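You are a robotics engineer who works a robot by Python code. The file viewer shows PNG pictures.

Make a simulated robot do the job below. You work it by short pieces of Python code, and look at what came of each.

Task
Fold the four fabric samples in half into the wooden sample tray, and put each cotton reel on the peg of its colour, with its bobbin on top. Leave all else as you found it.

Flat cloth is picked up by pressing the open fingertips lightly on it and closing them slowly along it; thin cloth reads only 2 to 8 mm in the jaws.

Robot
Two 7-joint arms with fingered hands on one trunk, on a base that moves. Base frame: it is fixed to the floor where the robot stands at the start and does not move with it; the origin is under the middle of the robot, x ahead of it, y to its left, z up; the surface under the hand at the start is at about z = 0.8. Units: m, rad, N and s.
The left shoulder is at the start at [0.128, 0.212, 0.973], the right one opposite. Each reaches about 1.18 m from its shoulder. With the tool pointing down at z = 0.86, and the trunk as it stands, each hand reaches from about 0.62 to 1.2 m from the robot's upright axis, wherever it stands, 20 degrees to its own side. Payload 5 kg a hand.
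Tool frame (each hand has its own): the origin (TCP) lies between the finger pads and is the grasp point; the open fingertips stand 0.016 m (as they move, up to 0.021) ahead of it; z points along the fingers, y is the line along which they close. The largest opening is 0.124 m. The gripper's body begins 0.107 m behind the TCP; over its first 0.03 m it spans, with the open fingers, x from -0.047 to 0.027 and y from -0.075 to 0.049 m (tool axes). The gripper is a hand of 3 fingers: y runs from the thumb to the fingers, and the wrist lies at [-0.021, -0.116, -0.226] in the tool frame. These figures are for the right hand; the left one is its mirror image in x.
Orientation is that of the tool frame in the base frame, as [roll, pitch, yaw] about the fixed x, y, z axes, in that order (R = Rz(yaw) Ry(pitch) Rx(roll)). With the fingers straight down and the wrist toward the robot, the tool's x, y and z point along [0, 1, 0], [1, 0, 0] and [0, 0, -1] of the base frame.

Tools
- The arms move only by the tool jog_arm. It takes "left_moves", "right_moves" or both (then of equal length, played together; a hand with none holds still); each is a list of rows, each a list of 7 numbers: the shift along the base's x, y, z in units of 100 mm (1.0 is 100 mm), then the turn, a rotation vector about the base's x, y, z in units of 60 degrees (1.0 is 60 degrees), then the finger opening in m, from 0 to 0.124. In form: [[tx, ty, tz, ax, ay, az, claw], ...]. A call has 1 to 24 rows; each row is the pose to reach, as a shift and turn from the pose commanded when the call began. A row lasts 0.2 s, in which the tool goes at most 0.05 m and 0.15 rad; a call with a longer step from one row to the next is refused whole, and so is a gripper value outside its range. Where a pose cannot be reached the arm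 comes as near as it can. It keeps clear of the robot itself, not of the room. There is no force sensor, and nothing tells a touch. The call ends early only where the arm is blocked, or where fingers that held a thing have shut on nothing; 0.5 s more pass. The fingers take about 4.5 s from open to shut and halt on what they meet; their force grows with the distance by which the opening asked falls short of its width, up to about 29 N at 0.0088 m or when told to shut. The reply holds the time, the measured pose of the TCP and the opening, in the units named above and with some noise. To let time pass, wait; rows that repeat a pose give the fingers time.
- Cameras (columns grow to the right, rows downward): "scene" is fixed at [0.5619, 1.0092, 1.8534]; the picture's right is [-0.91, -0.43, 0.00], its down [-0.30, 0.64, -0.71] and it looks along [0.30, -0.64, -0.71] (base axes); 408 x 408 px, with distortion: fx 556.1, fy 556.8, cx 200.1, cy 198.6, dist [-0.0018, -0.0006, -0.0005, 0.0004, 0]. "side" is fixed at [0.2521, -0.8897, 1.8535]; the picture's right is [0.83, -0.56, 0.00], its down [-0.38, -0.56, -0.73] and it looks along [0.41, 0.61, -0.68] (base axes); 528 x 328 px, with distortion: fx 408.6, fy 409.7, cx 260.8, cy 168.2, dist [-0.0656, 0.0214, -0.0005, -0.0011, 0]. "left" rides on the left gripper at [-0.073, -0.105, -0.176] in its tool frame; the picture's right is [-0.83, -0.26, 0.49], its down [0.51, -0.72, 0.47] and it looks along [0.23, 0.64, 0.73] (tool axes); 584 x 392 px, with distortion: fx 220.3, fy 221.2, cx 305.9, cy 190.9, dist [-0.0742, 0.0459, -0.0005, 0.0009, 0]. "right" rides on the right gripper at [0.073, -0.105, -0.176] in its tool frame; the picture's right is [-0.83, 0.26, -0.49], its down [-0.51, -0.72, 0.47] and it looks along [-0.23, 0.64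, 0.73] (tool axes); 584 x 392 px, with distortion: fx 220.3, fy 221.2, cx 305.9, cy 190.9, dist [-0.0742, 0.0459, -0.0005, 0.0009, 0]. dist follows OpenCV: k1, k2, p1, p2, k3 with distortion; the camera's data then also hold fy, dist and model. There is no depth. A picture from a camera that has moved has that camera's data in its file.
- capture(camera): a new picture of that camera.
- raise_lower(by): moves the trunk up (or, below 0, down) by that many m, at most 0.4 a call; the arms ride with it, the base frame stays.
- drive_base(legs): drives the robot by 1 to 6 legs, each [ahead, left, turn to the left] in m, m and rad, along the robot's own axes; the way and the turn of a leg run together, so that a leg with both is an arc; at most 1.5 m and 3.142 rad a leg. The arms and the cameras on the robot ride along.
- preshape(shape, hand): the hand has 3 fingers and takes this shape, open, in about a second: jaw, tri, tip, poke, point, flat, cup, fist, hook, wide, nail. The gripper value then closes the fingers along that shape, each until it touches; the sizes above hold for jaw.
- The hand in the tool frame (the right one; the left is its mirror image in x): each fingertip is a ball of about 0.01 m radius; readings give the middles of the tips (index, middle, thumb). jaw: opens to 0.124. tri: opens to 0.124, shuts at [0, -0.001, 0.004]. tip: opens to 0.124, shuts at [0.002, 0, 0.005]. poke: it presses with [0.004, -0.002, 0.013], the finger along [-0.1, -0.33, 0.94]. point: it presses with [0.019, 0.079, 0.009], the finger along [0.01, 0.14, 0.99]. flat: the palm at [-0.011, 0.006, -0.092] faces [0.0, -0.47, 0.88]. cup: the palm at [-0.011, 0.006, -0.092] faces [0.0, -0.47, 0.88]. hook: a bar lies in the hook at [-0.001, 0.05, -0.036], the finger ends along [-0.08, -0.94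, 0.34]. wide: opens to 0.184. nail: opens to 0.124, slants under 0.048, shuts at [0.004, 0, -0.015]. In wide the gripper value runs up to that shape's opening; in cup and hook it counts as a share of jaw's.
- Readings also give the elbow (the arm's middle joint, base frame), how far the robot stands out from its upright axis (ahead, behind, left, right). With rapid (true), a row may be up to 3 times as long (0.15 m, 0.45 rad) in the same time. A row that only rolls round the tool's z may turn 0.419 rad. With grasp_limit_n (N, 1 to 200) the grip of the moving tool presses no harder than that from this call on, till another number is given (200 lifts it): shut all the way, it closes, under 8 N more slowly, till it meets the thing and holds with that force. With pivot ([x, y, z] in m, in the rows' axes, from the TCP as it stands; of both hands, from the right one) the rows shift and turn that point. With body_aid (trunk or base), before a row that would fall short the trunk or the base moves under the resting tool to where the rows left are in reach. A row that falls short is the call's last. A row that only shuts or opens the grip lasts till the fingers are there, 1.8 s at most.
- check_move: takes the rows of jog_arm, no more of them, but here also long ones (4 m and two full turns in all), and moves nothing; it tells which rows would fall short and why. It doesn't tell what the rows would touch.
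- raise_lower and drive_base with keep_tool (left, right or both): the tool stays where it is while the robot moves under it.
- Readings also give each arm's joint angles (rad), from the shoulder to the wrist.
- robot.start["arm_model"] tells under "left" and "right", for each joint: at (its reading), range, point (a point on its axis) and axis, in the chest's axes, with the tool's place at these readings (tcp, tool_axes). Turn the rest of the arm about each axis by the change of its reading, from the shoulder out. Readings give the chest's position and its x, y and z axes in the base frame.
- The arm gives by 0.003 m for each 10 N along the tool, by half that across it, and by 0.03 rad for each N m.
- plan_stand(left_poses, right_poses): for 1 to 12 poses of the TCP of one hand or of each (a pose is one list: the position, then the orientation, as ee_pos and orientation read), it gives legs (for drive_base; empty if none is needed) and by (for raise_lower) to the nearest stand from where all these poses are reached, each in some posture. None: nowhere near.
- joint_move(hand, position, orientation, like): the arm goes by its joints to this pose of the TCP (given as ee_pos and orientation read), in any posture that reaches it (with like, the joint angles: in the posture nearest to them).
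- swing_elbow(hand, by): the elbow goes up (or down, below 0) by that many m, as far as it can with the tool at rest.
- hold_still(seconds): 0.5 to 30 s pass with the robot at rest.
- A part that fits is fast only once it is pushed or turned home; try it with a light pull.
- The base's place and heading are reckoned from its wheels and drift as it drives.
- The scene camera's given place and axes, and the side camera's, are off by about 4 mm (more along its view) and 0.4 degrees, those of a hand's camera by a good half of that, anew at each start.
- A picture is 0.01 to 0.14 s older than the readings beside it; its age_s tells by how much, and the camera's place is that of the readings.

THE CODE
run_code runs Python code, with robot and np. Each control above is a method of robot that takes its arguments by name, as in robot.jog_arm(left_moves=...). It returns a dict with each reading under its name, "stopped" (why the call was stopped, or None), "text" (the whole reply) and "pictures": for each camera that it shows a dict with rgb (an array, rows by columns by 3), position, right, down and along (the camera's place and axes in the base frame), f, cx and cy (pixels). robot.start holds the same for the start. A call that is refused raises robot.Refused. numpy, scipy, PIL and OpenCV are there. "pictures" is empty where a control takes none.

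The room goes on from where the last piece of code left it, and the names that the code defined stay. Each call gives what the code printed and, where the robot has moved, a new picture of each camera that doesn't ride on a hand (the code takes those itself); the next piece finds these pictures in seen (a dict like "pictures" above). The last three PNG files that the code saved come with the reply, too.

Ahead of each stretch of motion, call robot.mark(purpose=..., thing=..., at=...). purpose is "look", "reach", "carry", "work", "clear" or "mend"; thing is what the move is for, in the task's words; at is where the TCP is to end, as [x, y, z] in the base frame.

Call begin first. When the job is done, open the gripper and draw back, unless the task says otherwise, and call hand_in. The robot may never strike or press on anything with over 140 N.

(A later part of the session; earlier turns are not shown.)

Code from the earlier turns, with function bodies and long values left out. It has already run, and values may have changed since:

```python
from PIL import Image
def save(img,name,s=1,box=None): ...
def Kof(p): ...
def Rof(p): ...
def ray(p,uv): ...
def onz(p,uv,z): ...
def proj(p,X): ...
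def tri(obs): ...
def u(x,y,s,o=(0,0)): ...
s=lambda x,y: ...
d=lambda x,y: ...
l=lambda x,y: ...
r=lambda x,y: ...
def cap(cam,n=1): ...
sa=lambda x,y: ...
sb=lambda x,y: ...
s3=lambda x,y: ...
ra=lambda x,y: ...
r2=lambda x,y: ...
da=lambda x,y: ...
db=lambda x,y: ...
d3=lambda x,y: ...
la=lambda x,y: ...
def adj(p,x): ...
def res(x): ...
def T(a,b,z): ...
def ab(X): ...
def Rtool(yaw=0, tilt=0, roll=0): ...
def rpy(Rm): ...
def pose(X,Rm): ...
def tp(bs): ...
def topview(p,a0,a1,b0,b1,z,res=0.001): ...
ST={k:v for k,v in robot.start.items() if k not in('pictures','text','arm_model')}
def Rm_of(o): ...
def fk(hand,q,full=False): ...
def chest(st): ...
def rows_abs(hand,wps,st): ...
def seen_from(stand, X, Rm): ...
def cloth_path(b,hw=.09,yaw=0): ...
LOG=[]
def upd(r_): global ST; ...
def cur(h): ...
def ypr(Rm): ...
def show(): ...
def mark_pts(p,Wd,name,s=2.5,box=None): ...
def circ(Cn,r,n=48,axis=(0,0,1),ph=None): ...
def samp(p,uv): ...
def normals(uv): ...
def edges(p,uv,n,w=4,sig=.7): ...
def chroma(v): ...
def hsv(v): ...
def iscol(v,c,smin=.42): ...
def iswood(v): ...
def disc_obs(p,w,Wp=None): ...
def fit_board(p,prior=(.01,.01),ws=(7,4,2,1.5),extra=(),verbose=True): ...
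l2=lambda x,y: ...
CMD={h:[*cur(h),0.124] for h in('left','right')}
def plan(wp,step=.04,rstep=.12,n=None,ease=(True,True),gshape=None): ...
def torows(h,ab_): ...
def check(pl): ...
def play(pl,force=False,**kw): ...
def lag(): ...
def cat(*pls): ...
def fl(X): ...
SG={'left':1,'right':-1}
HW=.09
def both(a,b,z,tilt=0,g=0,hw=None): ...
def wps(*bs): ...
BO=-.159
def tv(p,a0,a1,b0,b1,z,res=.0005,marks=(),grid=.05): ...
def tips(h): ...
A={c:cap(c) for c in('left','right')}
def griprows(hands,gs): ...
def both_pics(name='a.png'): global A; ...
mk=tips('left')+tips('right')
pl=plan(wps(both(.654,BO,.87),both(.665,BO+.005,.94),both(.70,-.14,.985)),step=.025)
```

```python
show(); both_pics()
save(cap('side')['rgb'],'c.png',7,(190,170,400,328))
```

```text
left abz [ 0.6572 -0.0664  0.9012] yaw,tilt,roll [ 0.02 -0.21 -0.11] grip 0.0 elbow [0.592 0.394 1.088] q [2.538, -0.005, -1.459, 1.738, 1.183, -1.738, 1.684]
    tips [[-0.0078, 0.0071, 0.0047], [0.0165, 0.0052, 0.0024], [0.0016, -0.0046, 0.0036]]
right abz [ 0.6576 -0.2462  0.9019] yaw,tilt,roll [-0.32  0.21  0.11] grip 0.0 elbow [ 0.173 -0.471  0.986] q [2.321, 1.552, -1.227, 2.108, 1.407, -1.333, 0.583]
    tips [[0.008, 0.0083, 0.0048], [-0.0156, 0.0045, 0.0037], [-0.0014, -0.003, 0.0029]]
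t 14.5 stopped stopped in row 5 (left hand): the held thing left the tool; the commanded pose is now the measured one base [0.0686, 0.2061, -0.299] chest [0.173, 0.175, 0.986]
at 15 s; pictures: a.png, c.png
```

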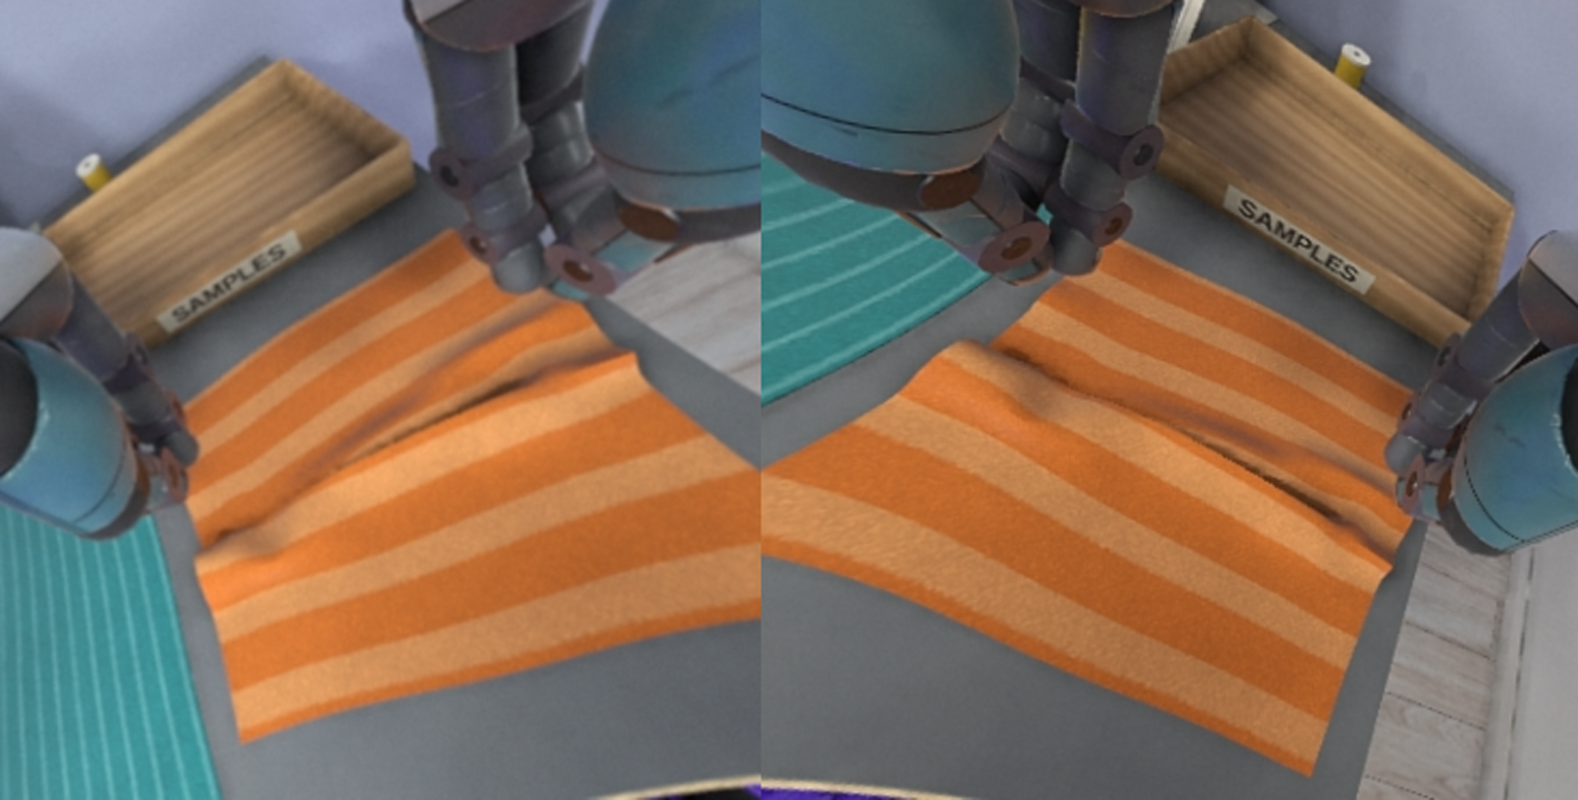

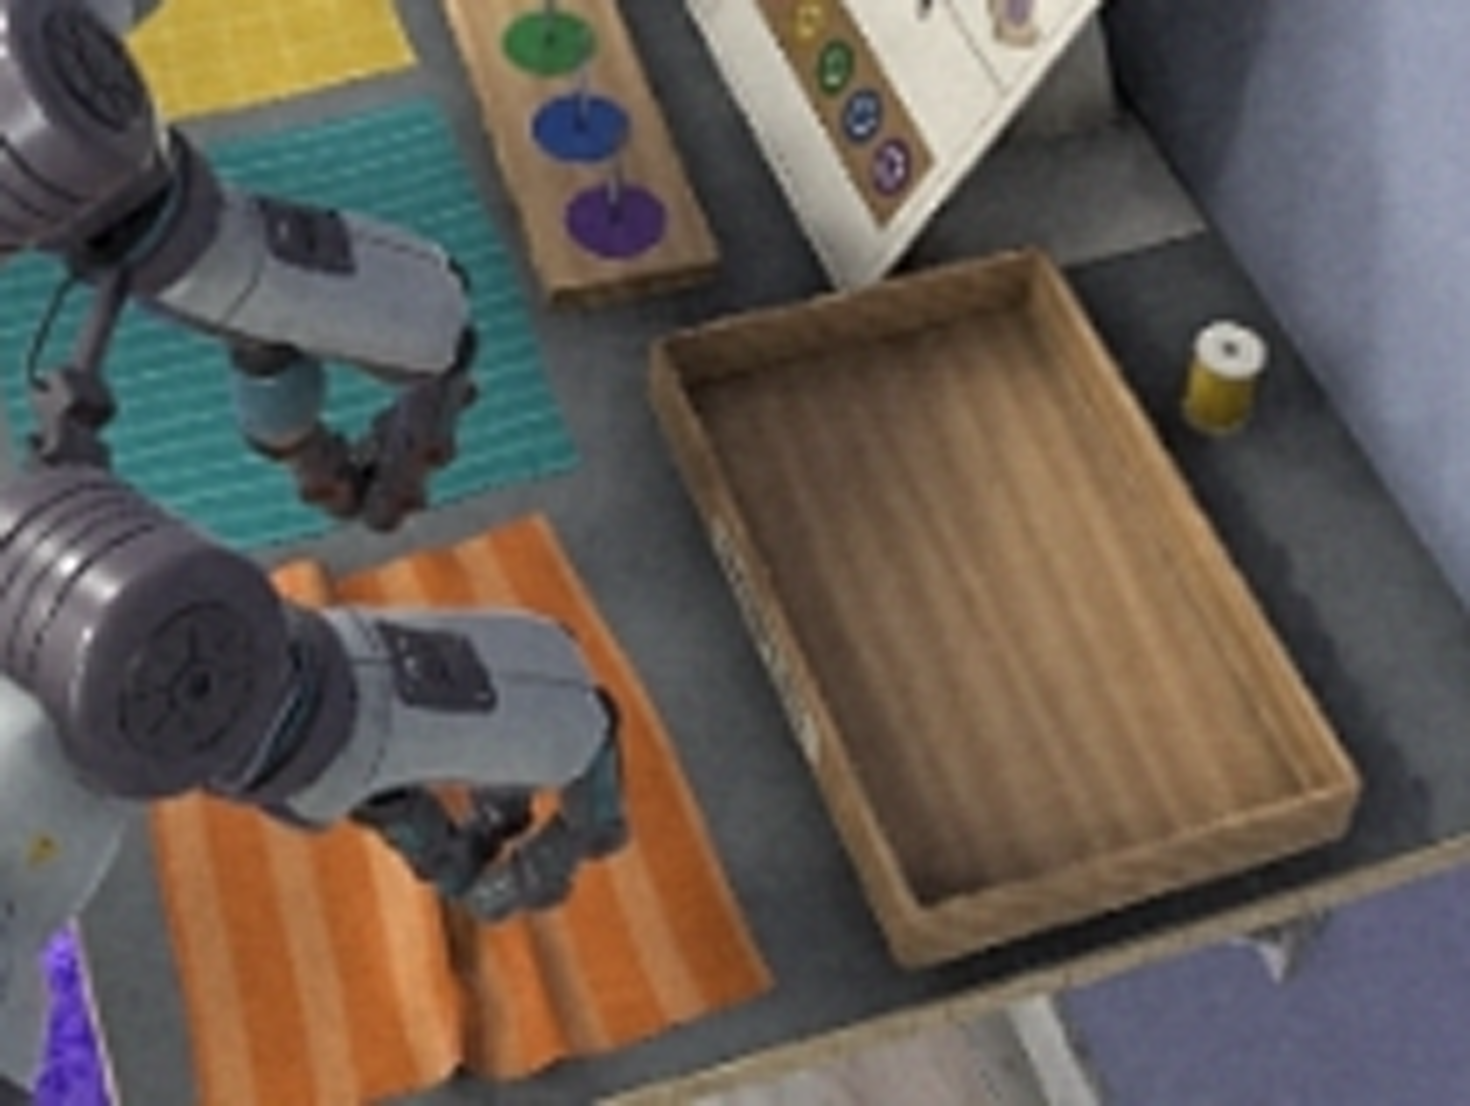

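```python
Image.fromarray(np.hstack([tv(A[c],.49,.83,-.33,.0,.8035) for c in('left','right')])).save('b.png')
save(np.hstack([A['right']['rgb'][110:260,30:200],A['left']['rgb'][200:350,300:470]]),'a.png',4.6)
save(np.hstack([A['left']['rgb'][100:250,400:570],A['right']['rgb'][180:330,170:340]]),'c.png',4.6)
```

```text
at 15 s; pictures: b.png, a.png, c.png
```

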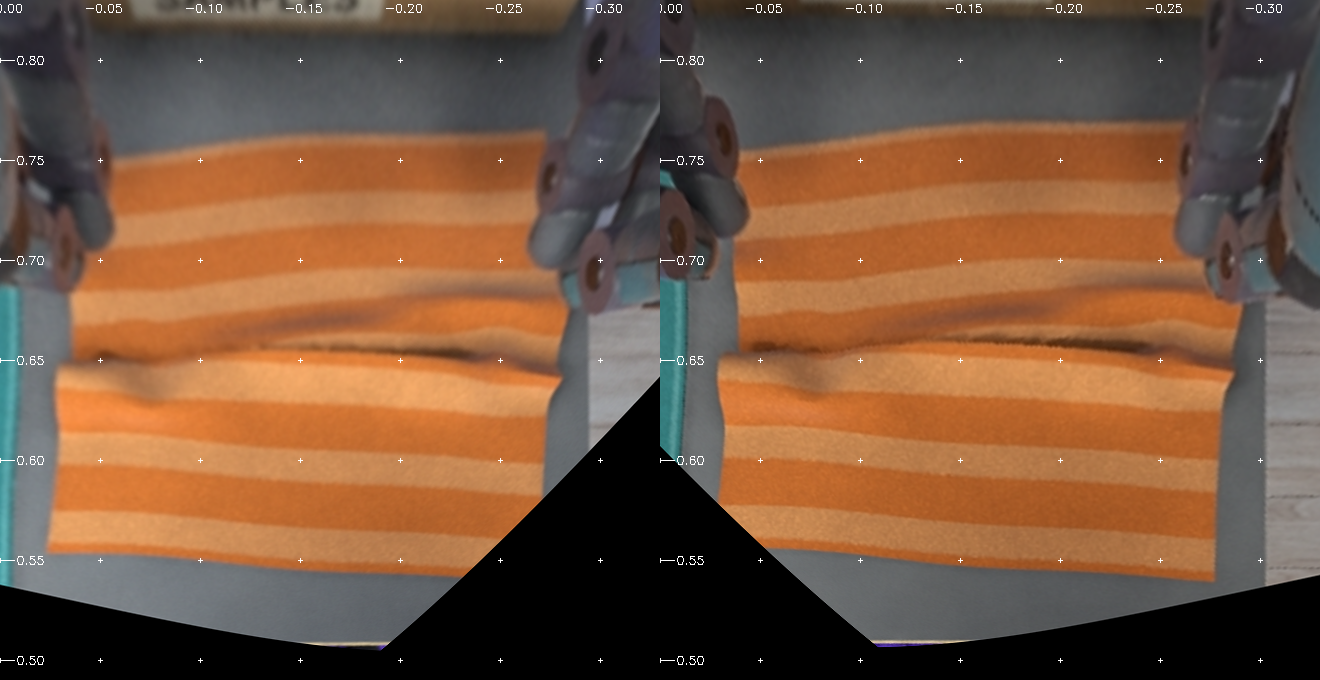

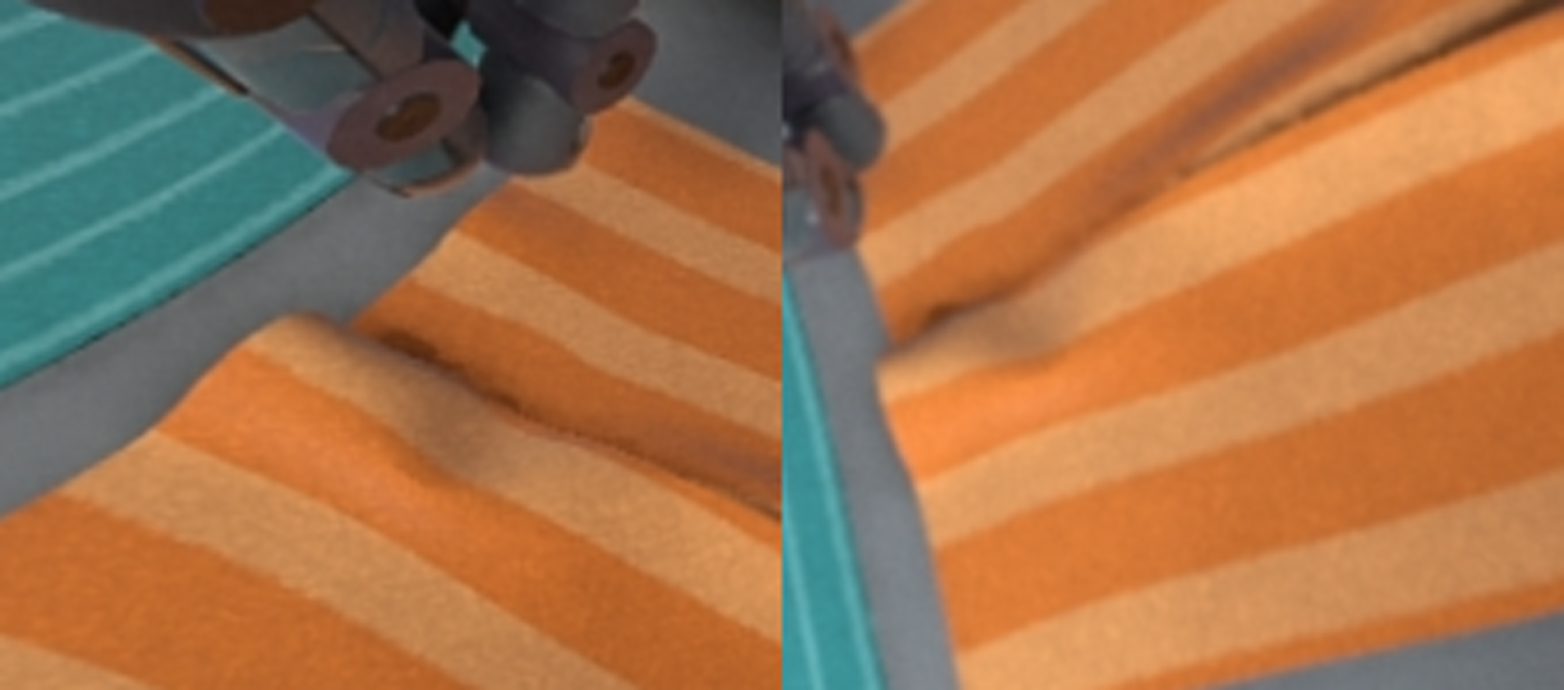

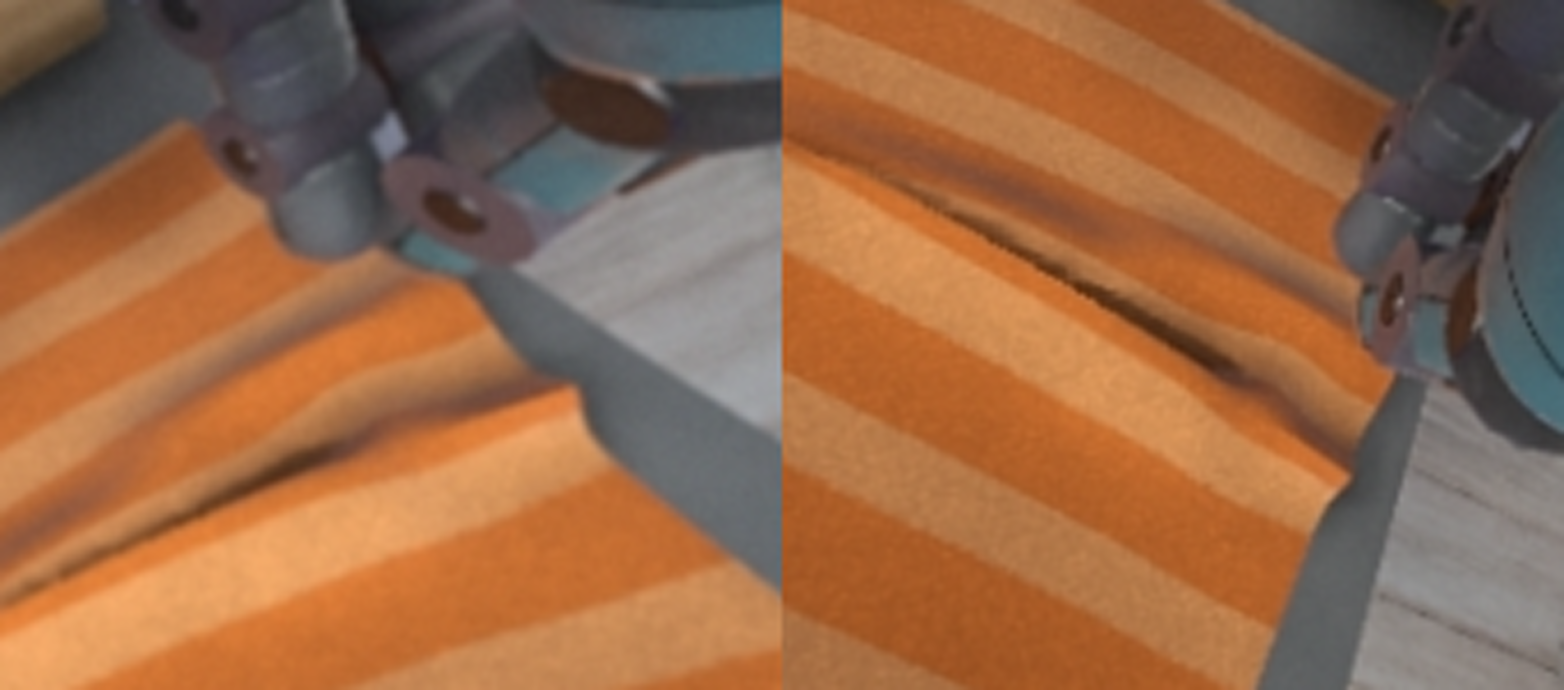

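```python
robot.mark(purpose='mend',thing='orange fabric sample',at=fl(T(.653,BO-HW,.813)))
def b2(a,b,z,gl,gr,tilt=0,hw=None):
    o=both(a,b,z,tilt,0,hw); return {'left':o['left'][:2]+(gl,),'right':o['right'][:2]+(gr,)}
p1=plan(wps(b2(.653,BO+.002,.83,.08,.088,.5)),n=16,ease=(False,True))
play(p1); show()
pl=plan(wps(b2(.653,BO+.002,.813,.08,.088,.5)),n=4); play(pl); show(); print(lag()); both_pics()
```

```text
left abz [ 0.6531 -0.0674  0.83  ] yaw,tilt,roll [ 0.02  0.49 -0.11] grip 0.0602 elbow [0.6   0.393 1.05 ] q [2.459, -0.005, -1.536, 1.792, 1.091, -1.703, 1.754]
    tips [[-0.0085, 0.0425, 0.0049], [0.0163, 0.0418, 0.0047], [-0.0002, -0.0424, 0.0036]]
right abz [ 0.6533 -0.2477  0.8298] yaw,tilt,roll [-0.21  0.26  0.06] grip 0.0651 elbow [ 0.151 -0.473  0.981] q [2.206, 1.604, -1.283, 2.159, 1.321, -1.183, 0.614]
    tips [[0.0085, 0.0442, 0.0053], [-0.0162, 0.044, 0.0054], [0.0, -0.0444, 0.0034]]
t 18.5 stopped None base [0.0687, 0.2061, -0.299] chest [0.173, 0.1746, 0.9861]
left abz [ 0.6532 -0.0676  0.8154] yaw,tilt,roll [ 0.02  0.61 -0.23] grip 0.0794 elbow [0.601 0.392 1.044] q [2.45, -0.005, -1.56, 1.796, 1.077, -1.688, 1.768]
    tips [[-0.0093, 0.0487, 0.0055], [0.0165, 0.05, 0.0051], [-0.0001, -0.0508, 0.0038]]
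right abz [ 0.6528 -0.2466  0.815 ] yaw,tilt,roll [-0.21  0.72  0.  ] grip 0.0878 elbow [ 0.147 -0.473  0.981] q [2.182, 1.611, -1.297, 2.169, 1.292, -1.147, 0.628]
    tips [[0.0087, 0.0544, 0.0041], [-0.0166, 0.0545, 0.0046], [-0.0015, -0.0552, 0.0043]]
t 20.0 stopped None base [0.0687, 0.2061, -0.299] chest [0.1724, 0.1752, 0.9863]
{'left': array([ 0.2, -0.6,  2.4]), 'right': array([-0.2,  0.4,  2. ])}
at 20 s; pictures: scene, side, a.png
```

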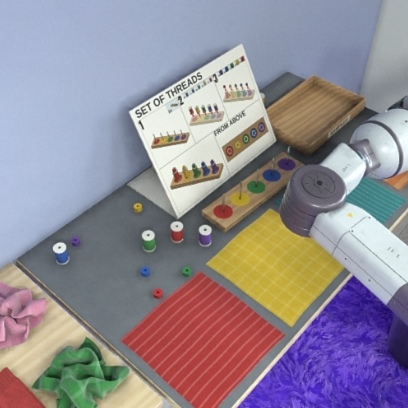

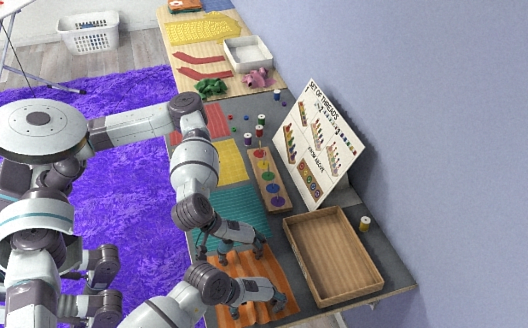

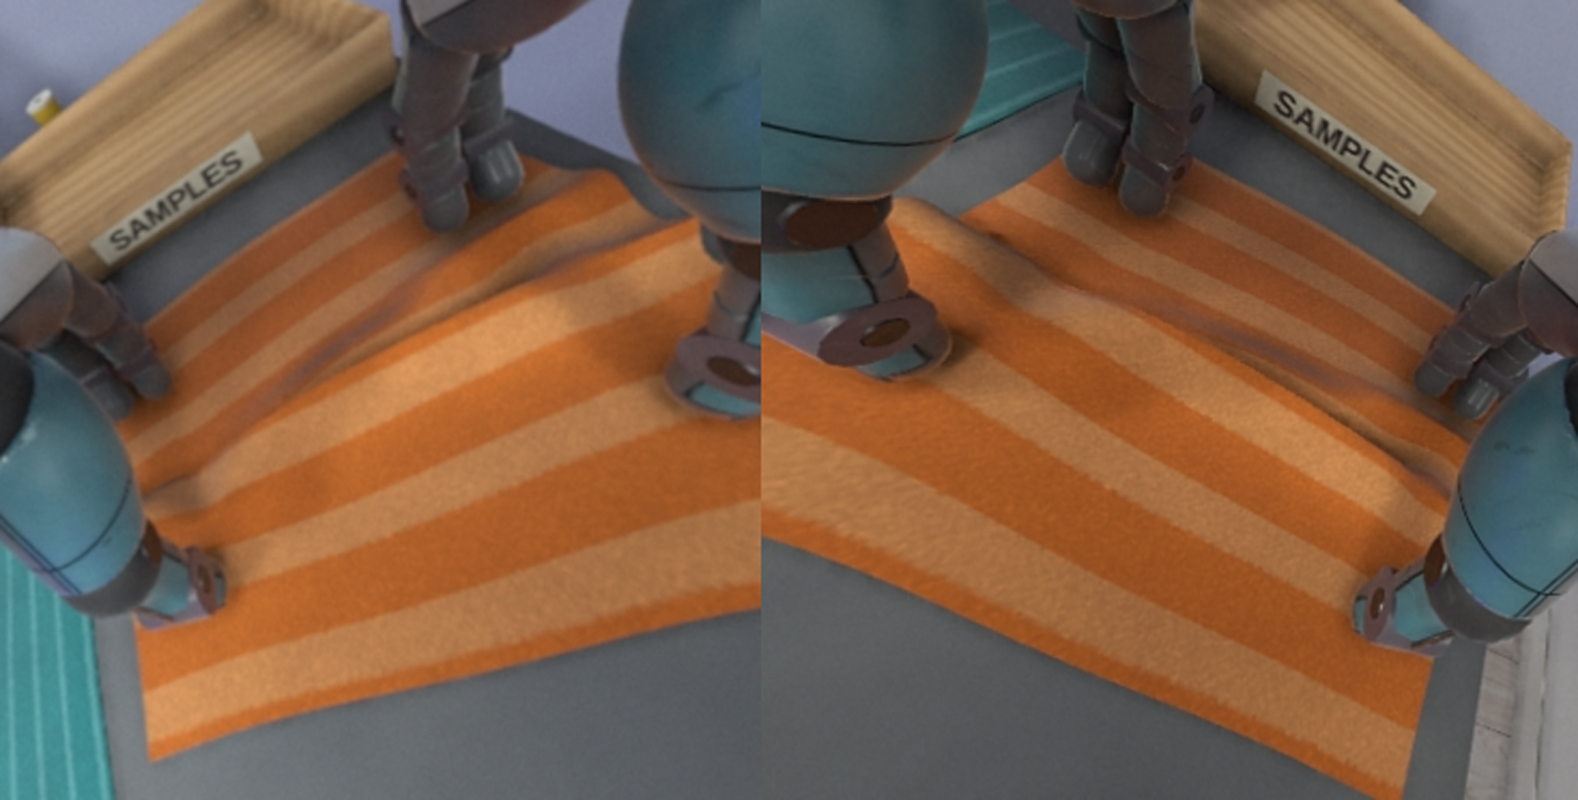

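```python
pl={'left':griprows(['left'],np.linspace(.075,.03,11))['left'],'right':griprows(['right'],np.linspace(.083,.03,11))['right']}
play(pl,force=True); show(); print(lag()); both_pics()
```

```text
STOPPED stopped in row 6 (left hand): the held thing left the tool; the commanded pose is now the measured one
Traceback (most recent call last):
  File "code24", line 3, in <module>
    play(pl,force=True); show(); print(lag()); both_pics()
    ~~~~^^^^^^^^^^^^^^^
  File "code14", line 44, in play
    raise RuntimeError('stopped')
RuntimeError: stopped
at 25 s; pictures: scene, side
```

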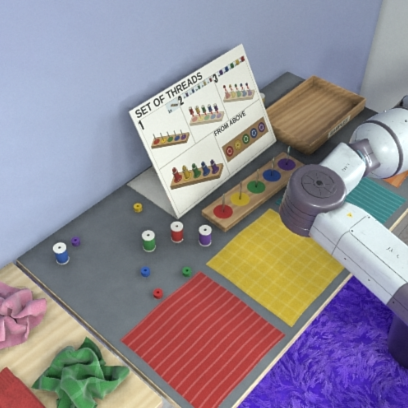

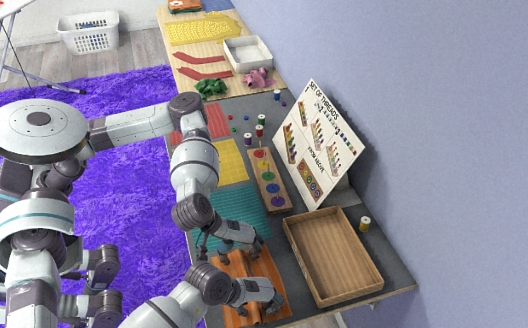

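```python
show(); both_pics(); print(CMD)
```

```text
left abz [ 0.6532 -0.0672  0.816 ] yaw,tilt,roll [ 0.02  0.49 -0.11] grip 0.0581 elbow [0.601 0.392 1.044] q [2.45, -0.005, -1.557, 1.796, 1.079, -1.689, 1.766]
    tips [[-0.0089, 0.0358, 0.0055], [0.0162, 0.0375, 0.0049], [-0.0001, -0.0439, 0.0031]]
right abz [ 0.6543 -0.2479  0.8155] yaw,tilt,roll [-0.21  0.49  0.  ] grip 0.0493 elbow [ 0.148 -0.474  0.98 ] q [2.182, 1.609, -1.293, 2.164, 1.297, -1.15, 0.625]
    tips [[0.0073, 0.0313, 0.0048], [-0.0162, 0.0338, 0.0043], [0.0005, -0.0306, 0.0021]]
t 25.2 stopped stopped in row 6 (left hand): the held thing left the tool; the commanded pose is now the measured one base [0.0686, 0.206, -0.299] chest [0.173, 0.1745, 0.986]
{'left': [array([ 0.6041, -0.2573,  0.816 ]), array([[ 0.2953,  0.9554,  0.0076],
       [ 0.9554, -0.2953, -0.0044],
       [-0.002 ,  0.0086, -1.    ]]), 0.03], 'right': [array([ 0.5517, -0.4303,  0.8155]), array([[ 0.2991,  0.9542,  0.0082],
       [ 0.9542, -0.2991, -0.0026],
       [ 0.    ,  0.0086, -1.    ]]), 0.03]}
at 25 s; pictures: a.png
```

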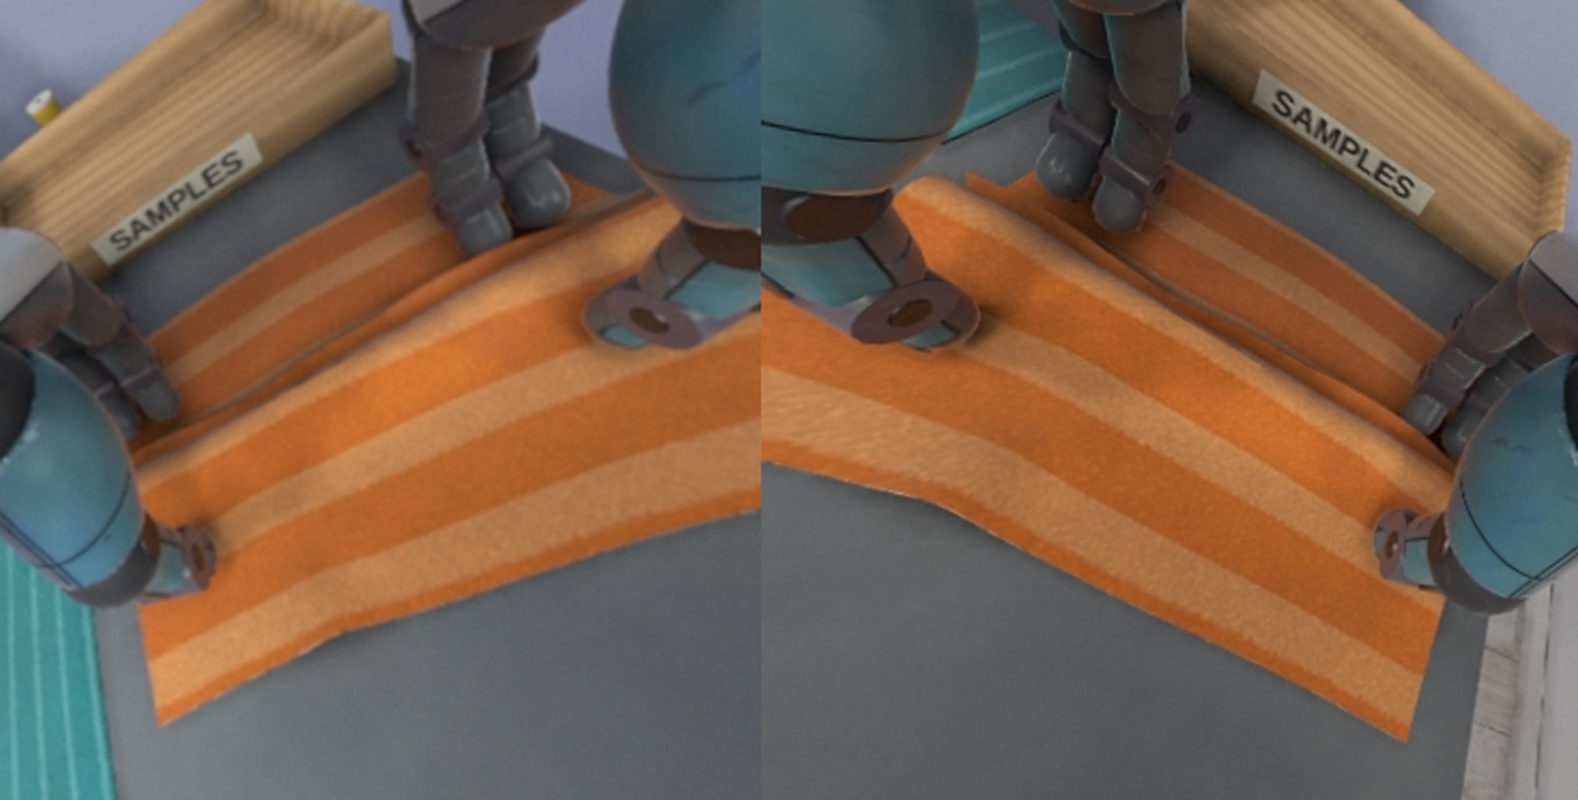

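```python
pl={}
for h in SG:
    X=CMD[h][0].copy(); X[2]=.8132; g=ST[h+'_grip_width']
    pl[h]=[(X,CMD[h][1],g-.006)]+[(X,CMD[h][1],0.)]*3
try: play(pl,force=True)
except RuntimeError as e: print(e)
show(); print(lag()); both_pics()
```

```text
left abz [ 0.6529 -0.0674  0.8157] yaw,tilt,roll [ 0.02  0.61 -0.11] grip 0.0525 elbow [0.601 0.392 1.043] q [2.449, -0.007, -1.559, 1.794, 1.077, -1.689, 1.766]
    tips [[-0.0089, 0.0358, 0.0055], [0.0167, 0.0354, 0.0048], [0.0003, -0.0368, 0.0029]]
right abz [ 0.6527 -0.2477  0.8159] yaw,tilt,roll [-0.21  0.49 -0.11] grip 0.0 elbow [ 0.148 -0.473  0.981] q [2.18, 1.609, -1.293, 2.166, 1.297, -1.152, 0.625]
    tips [[0.0102, 0.0031, 0.0057], [-0.0159, -0.0019, 0.0033], [0.0014, -0.0152, 0.0028]]
t 31.2 stopped None base [0.0687, 0.2061, -0.299] chest [0.172, 0.1751, 0.9862]
{'left': array([-0.2, -0.3,  2.5]), 'right': array([-1.5,  0.3,  2.7])}
at 31 s; pictures: scene, side, a.png
```

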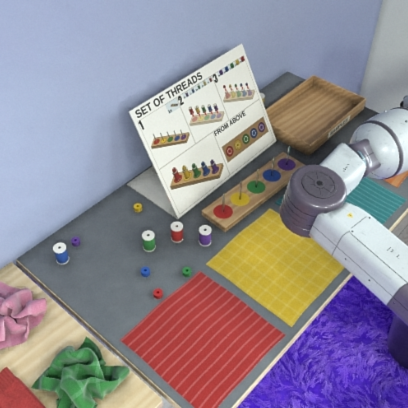

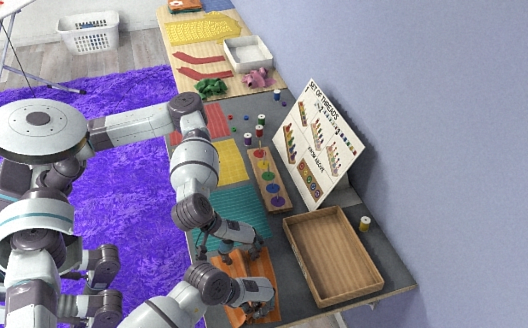

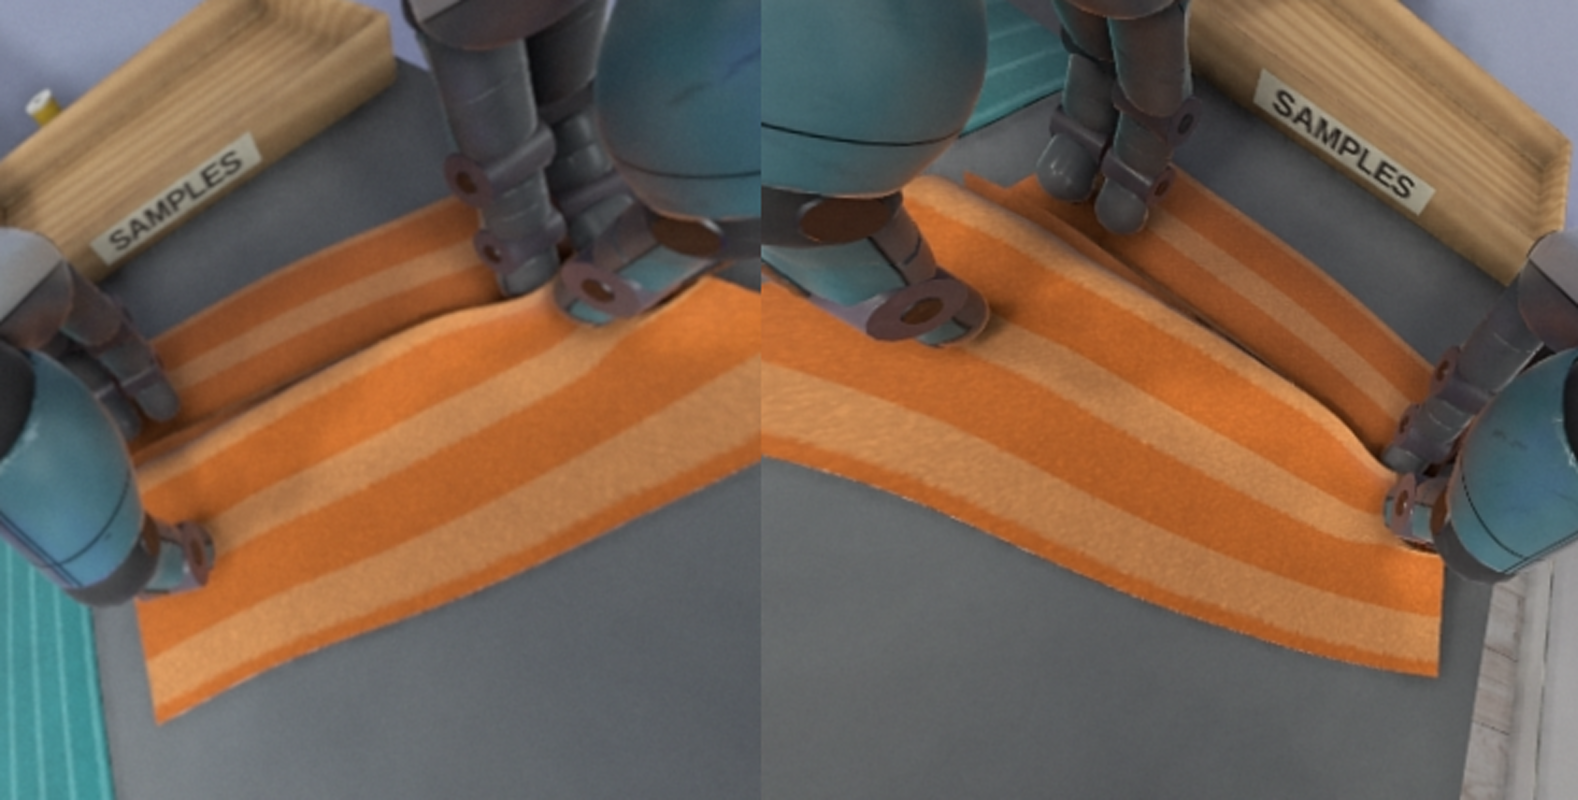

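```python
print(LOG[-1]['stopped']); 
A={c:cap(c,3) for c in('left','right','side')}
save(np.hstack([A['right']['rgb'][70:210,30:200],A['left']['rgb'][80:220,414:584]]),'a.png',4.6)
save(A['side']['rgb'],'b.png',12,(205,235,305,328))
save(np.hstack([A['left']['rgb'][180:320,240:410],A['right']['rgb'][180:320,220:390]]),'c.png',4.6)
```

```text
None
at 31 s; pictures: a.png, b.png, c.png
```

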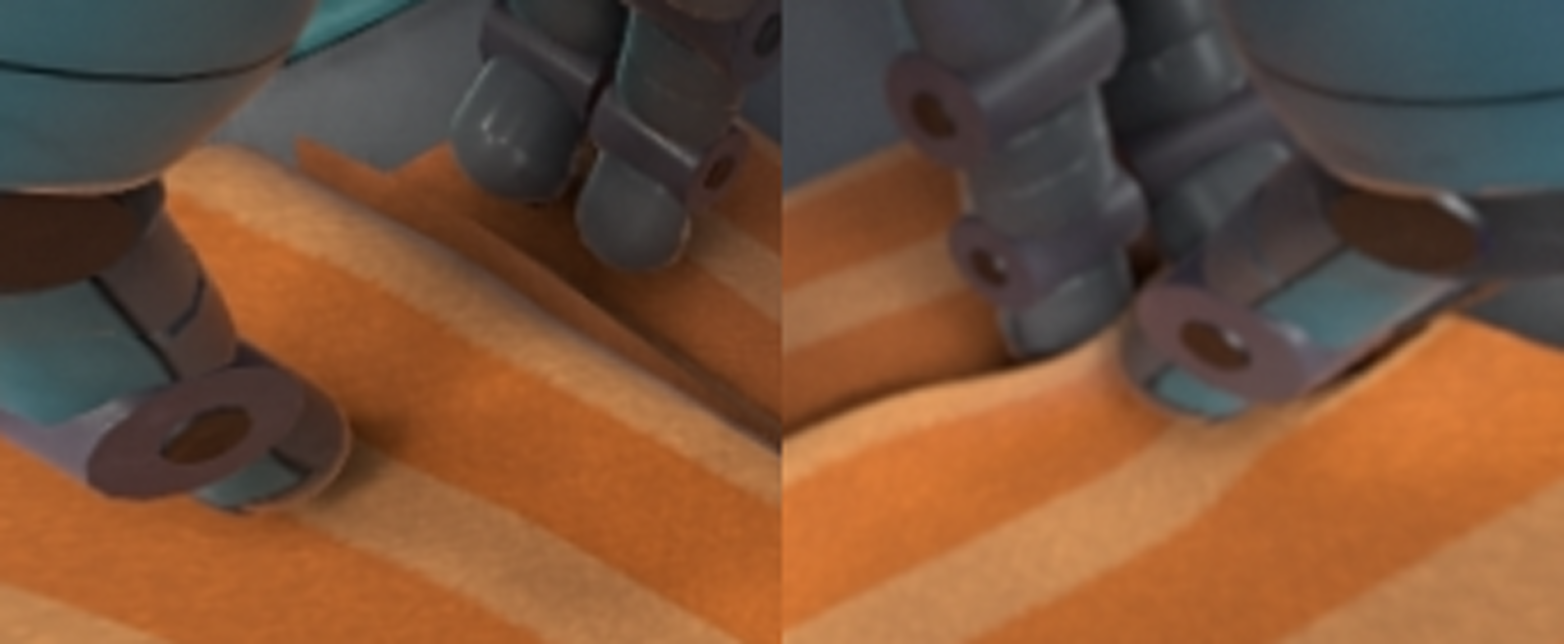

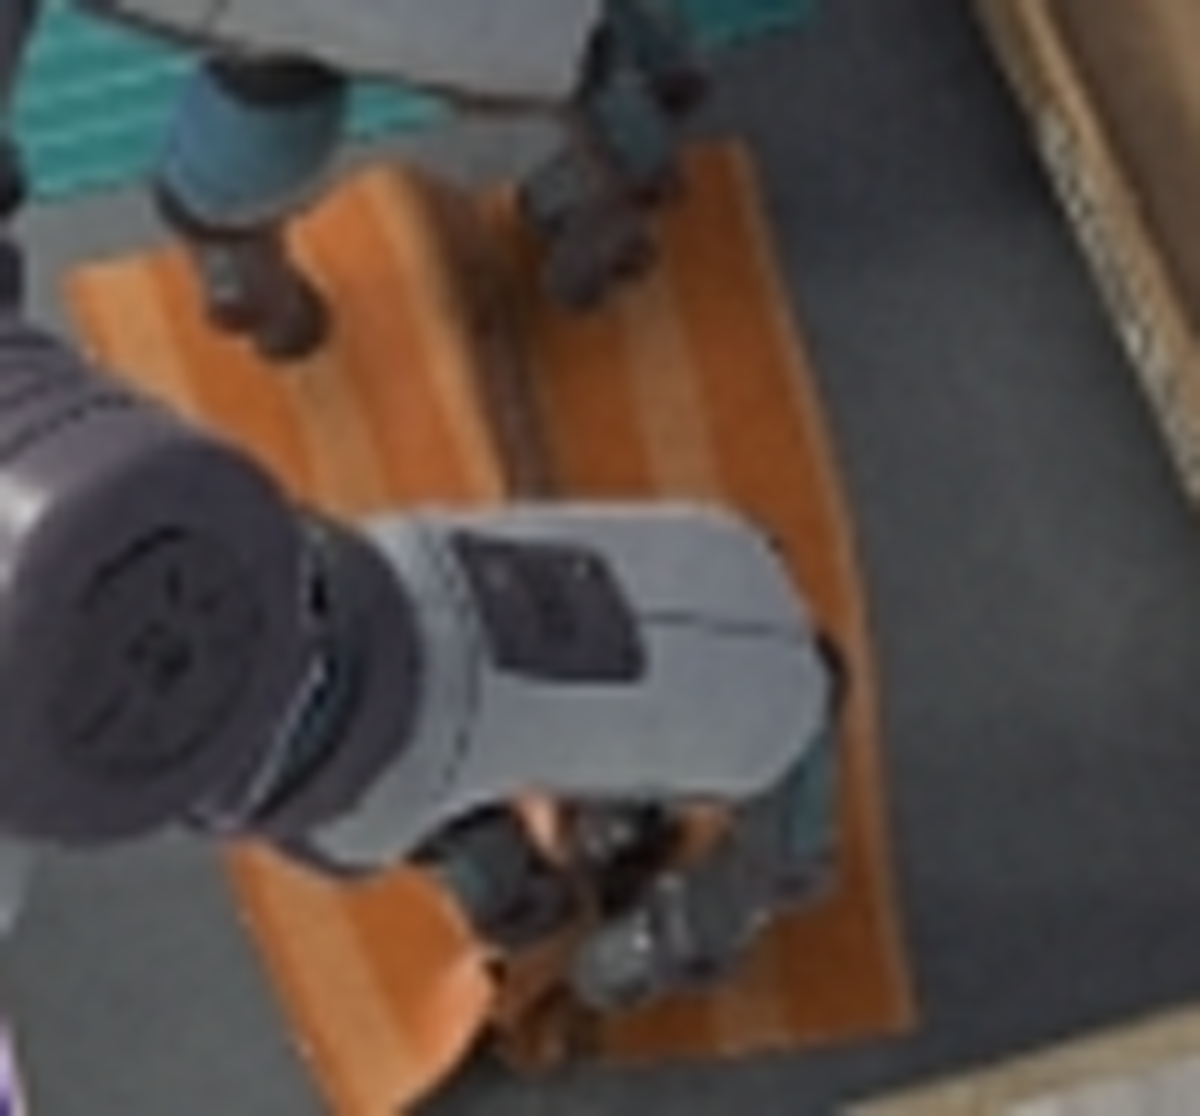

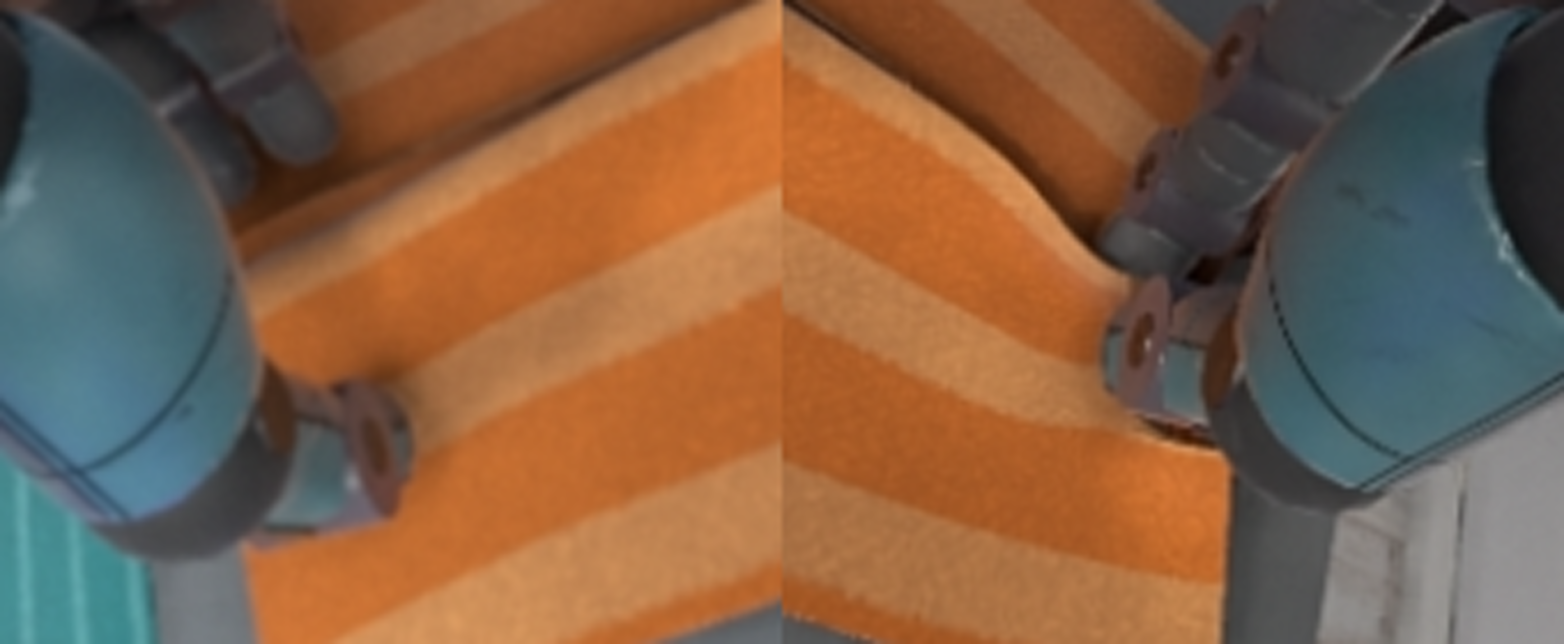

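```python
X=CMD['left'][0].copy(); X[2]=.8146
pl={'left':[(X,CMD['left'][1],0.)]*3}
try: play(pl,force=True)
except RuntimeError as e: print(e)
show(); print(lag()); both_pics()
```

```text
left abz [ 0.6527 -0.0674  0.8163] yaw,tilt,roll [ 0.02  0.49 -0.11] grip 0.0511 elbow [0.601 0.392 1.044] q [2.449, -0.007, -1.557, 1.794, 1.079, -1.689, 1.766]
    tips [[-0.0089, 0.0358, 0.0055], [0.0167, 0.0354, 0.0048], [-0.0002, -0.0369, 0.0043]]
right abz [ 0.6528 -0.2476  0.8158] yaw,tilt,roll [-0.21  0.38 -0.11] grip 0.0 elbow [ 0.148 -0.473  0.981] q [2.18, 1.609, -1.293, 2.166, 1.297, -1.152, 0.625]
    tips [[0.0102, 0.0031, 0.0057], [-0.0159, -0.0019, 0.0033], [0.0014, -0.0152, 0.0028]]
t 31.9 stopped None base [0.0687, 0.2061, -0.299] chest [0.1721, 0.1751, 0.9862]
{'left': array([-0.4, -0.2,  1.7]), 'right': array([-1.4,  0.3,  2.6])}
at 32 s; pictures: scene, side, a.png
```

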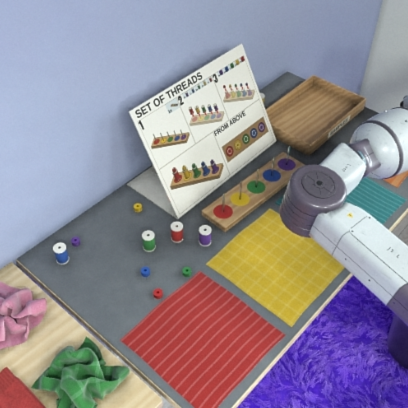

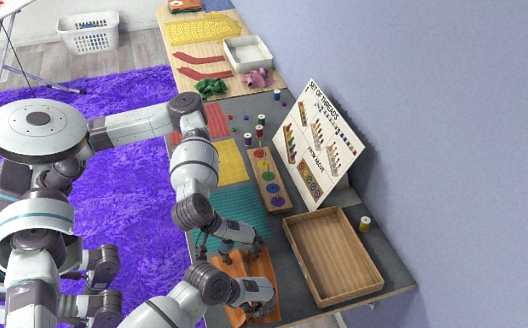

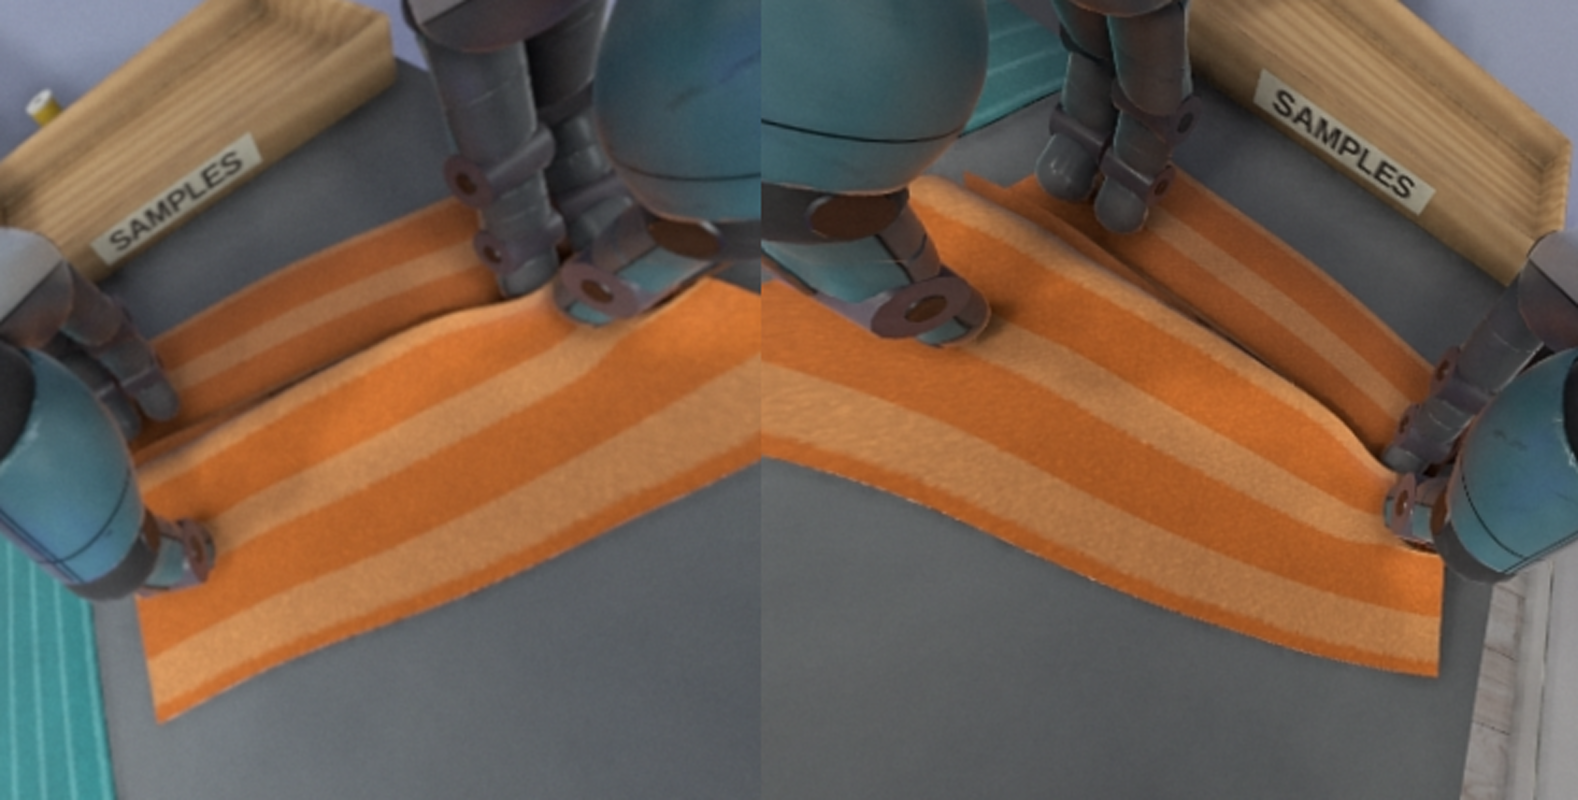

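```python
X=CMD['left'][0].copy(); X[2]=.8146
pl={'left':[(X,CMD['left'][1],g) for g in (.058,.058)]}
try: play(pl,force=True)
except RuntimeError as e: print(e)
show(); print(lag())
pl={'left':[(X,CMD['left'][1],0.)]*2}
try: play(pl,force=True)
except RuntimeError as e: print(e)
show(); print(lag()); both_pics()
```

```text
left abz [ 0.6529 -0.0673  0.816 ] yaw,tilt,roll [ 0.02  0.49 -0.23] grip 0.0584 elbow [0.601 0.392 1.043] q [2.449, -0.007, -1.557, 1.794, 1.079, -1.689, 1.766]
    tips [[-0.0084, 0.0379, 0.0046], [0.0156, 0.0401, 0.0053], [0.0002, -0.041, 0.0035]]
right abz [ 0.6528 -0.2476  0.8158] yaw,tilt,roll [-0.21  0.38 -0.11] grip 0.0 elbow [ 0.148 -0.473  0.981] q [2.18, 1.609, -1.293, 2.166, 1.297, -1.152, 0.625]
    tips [[0.0102, 0.0031, 0.0057], [-0.0159, -0.0019, 0.0033], [0.0014, -0.0152, 0.0028]]
t 32.8 stopped None base [0.0687, 0.2061, -0.299] chest [0.1721, 0.1751, 0.9862]
{'left': array([-0.3, -0.2,  1.4]), 'right': array([-1.4,  0.3,  2.6])}
left abz [ 0.6524 -0.0673  0.8164] yaw,tilt,roll [-0.09  0.38 -0.11] grip 0.0 elbow [0.601 0.392 1.043] q [2.449, -0.005, -1.557, 1.796, 1.079, -1.689, 1.765]
    tips [[-0.0126, 0.0048, 0.0038], [0.0143, 0.0034, 0.0051], [-0.0019, -0.014, 0.0038]]
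right abz [ 0.6528 -0.2475  0.8159] yaw,tilt,roll [-0.21  0.49 -0.11] grip 0.0 elbow [ 0.148 -0.473  0.981] q [2.18, 1.609, -1.293, 2.166, 1.295, -1.152, 0.625]
    tips [[0.0102, 0.0031, 0.0057], [-0.0159, -0.0019, 0.0033], [0.0014, -0.0152, 0.0028]]
t 36.0 stopped None base [0.0687, 0.2061, -0.299] chest [0.1719, 0.1752, 0.9862]
{'left': array([-0.8, -0.1,  1.8]), 'right': array([-1.5,  0.4,  2.7])}
at 36 s; pictures: scene, side, a.png
```

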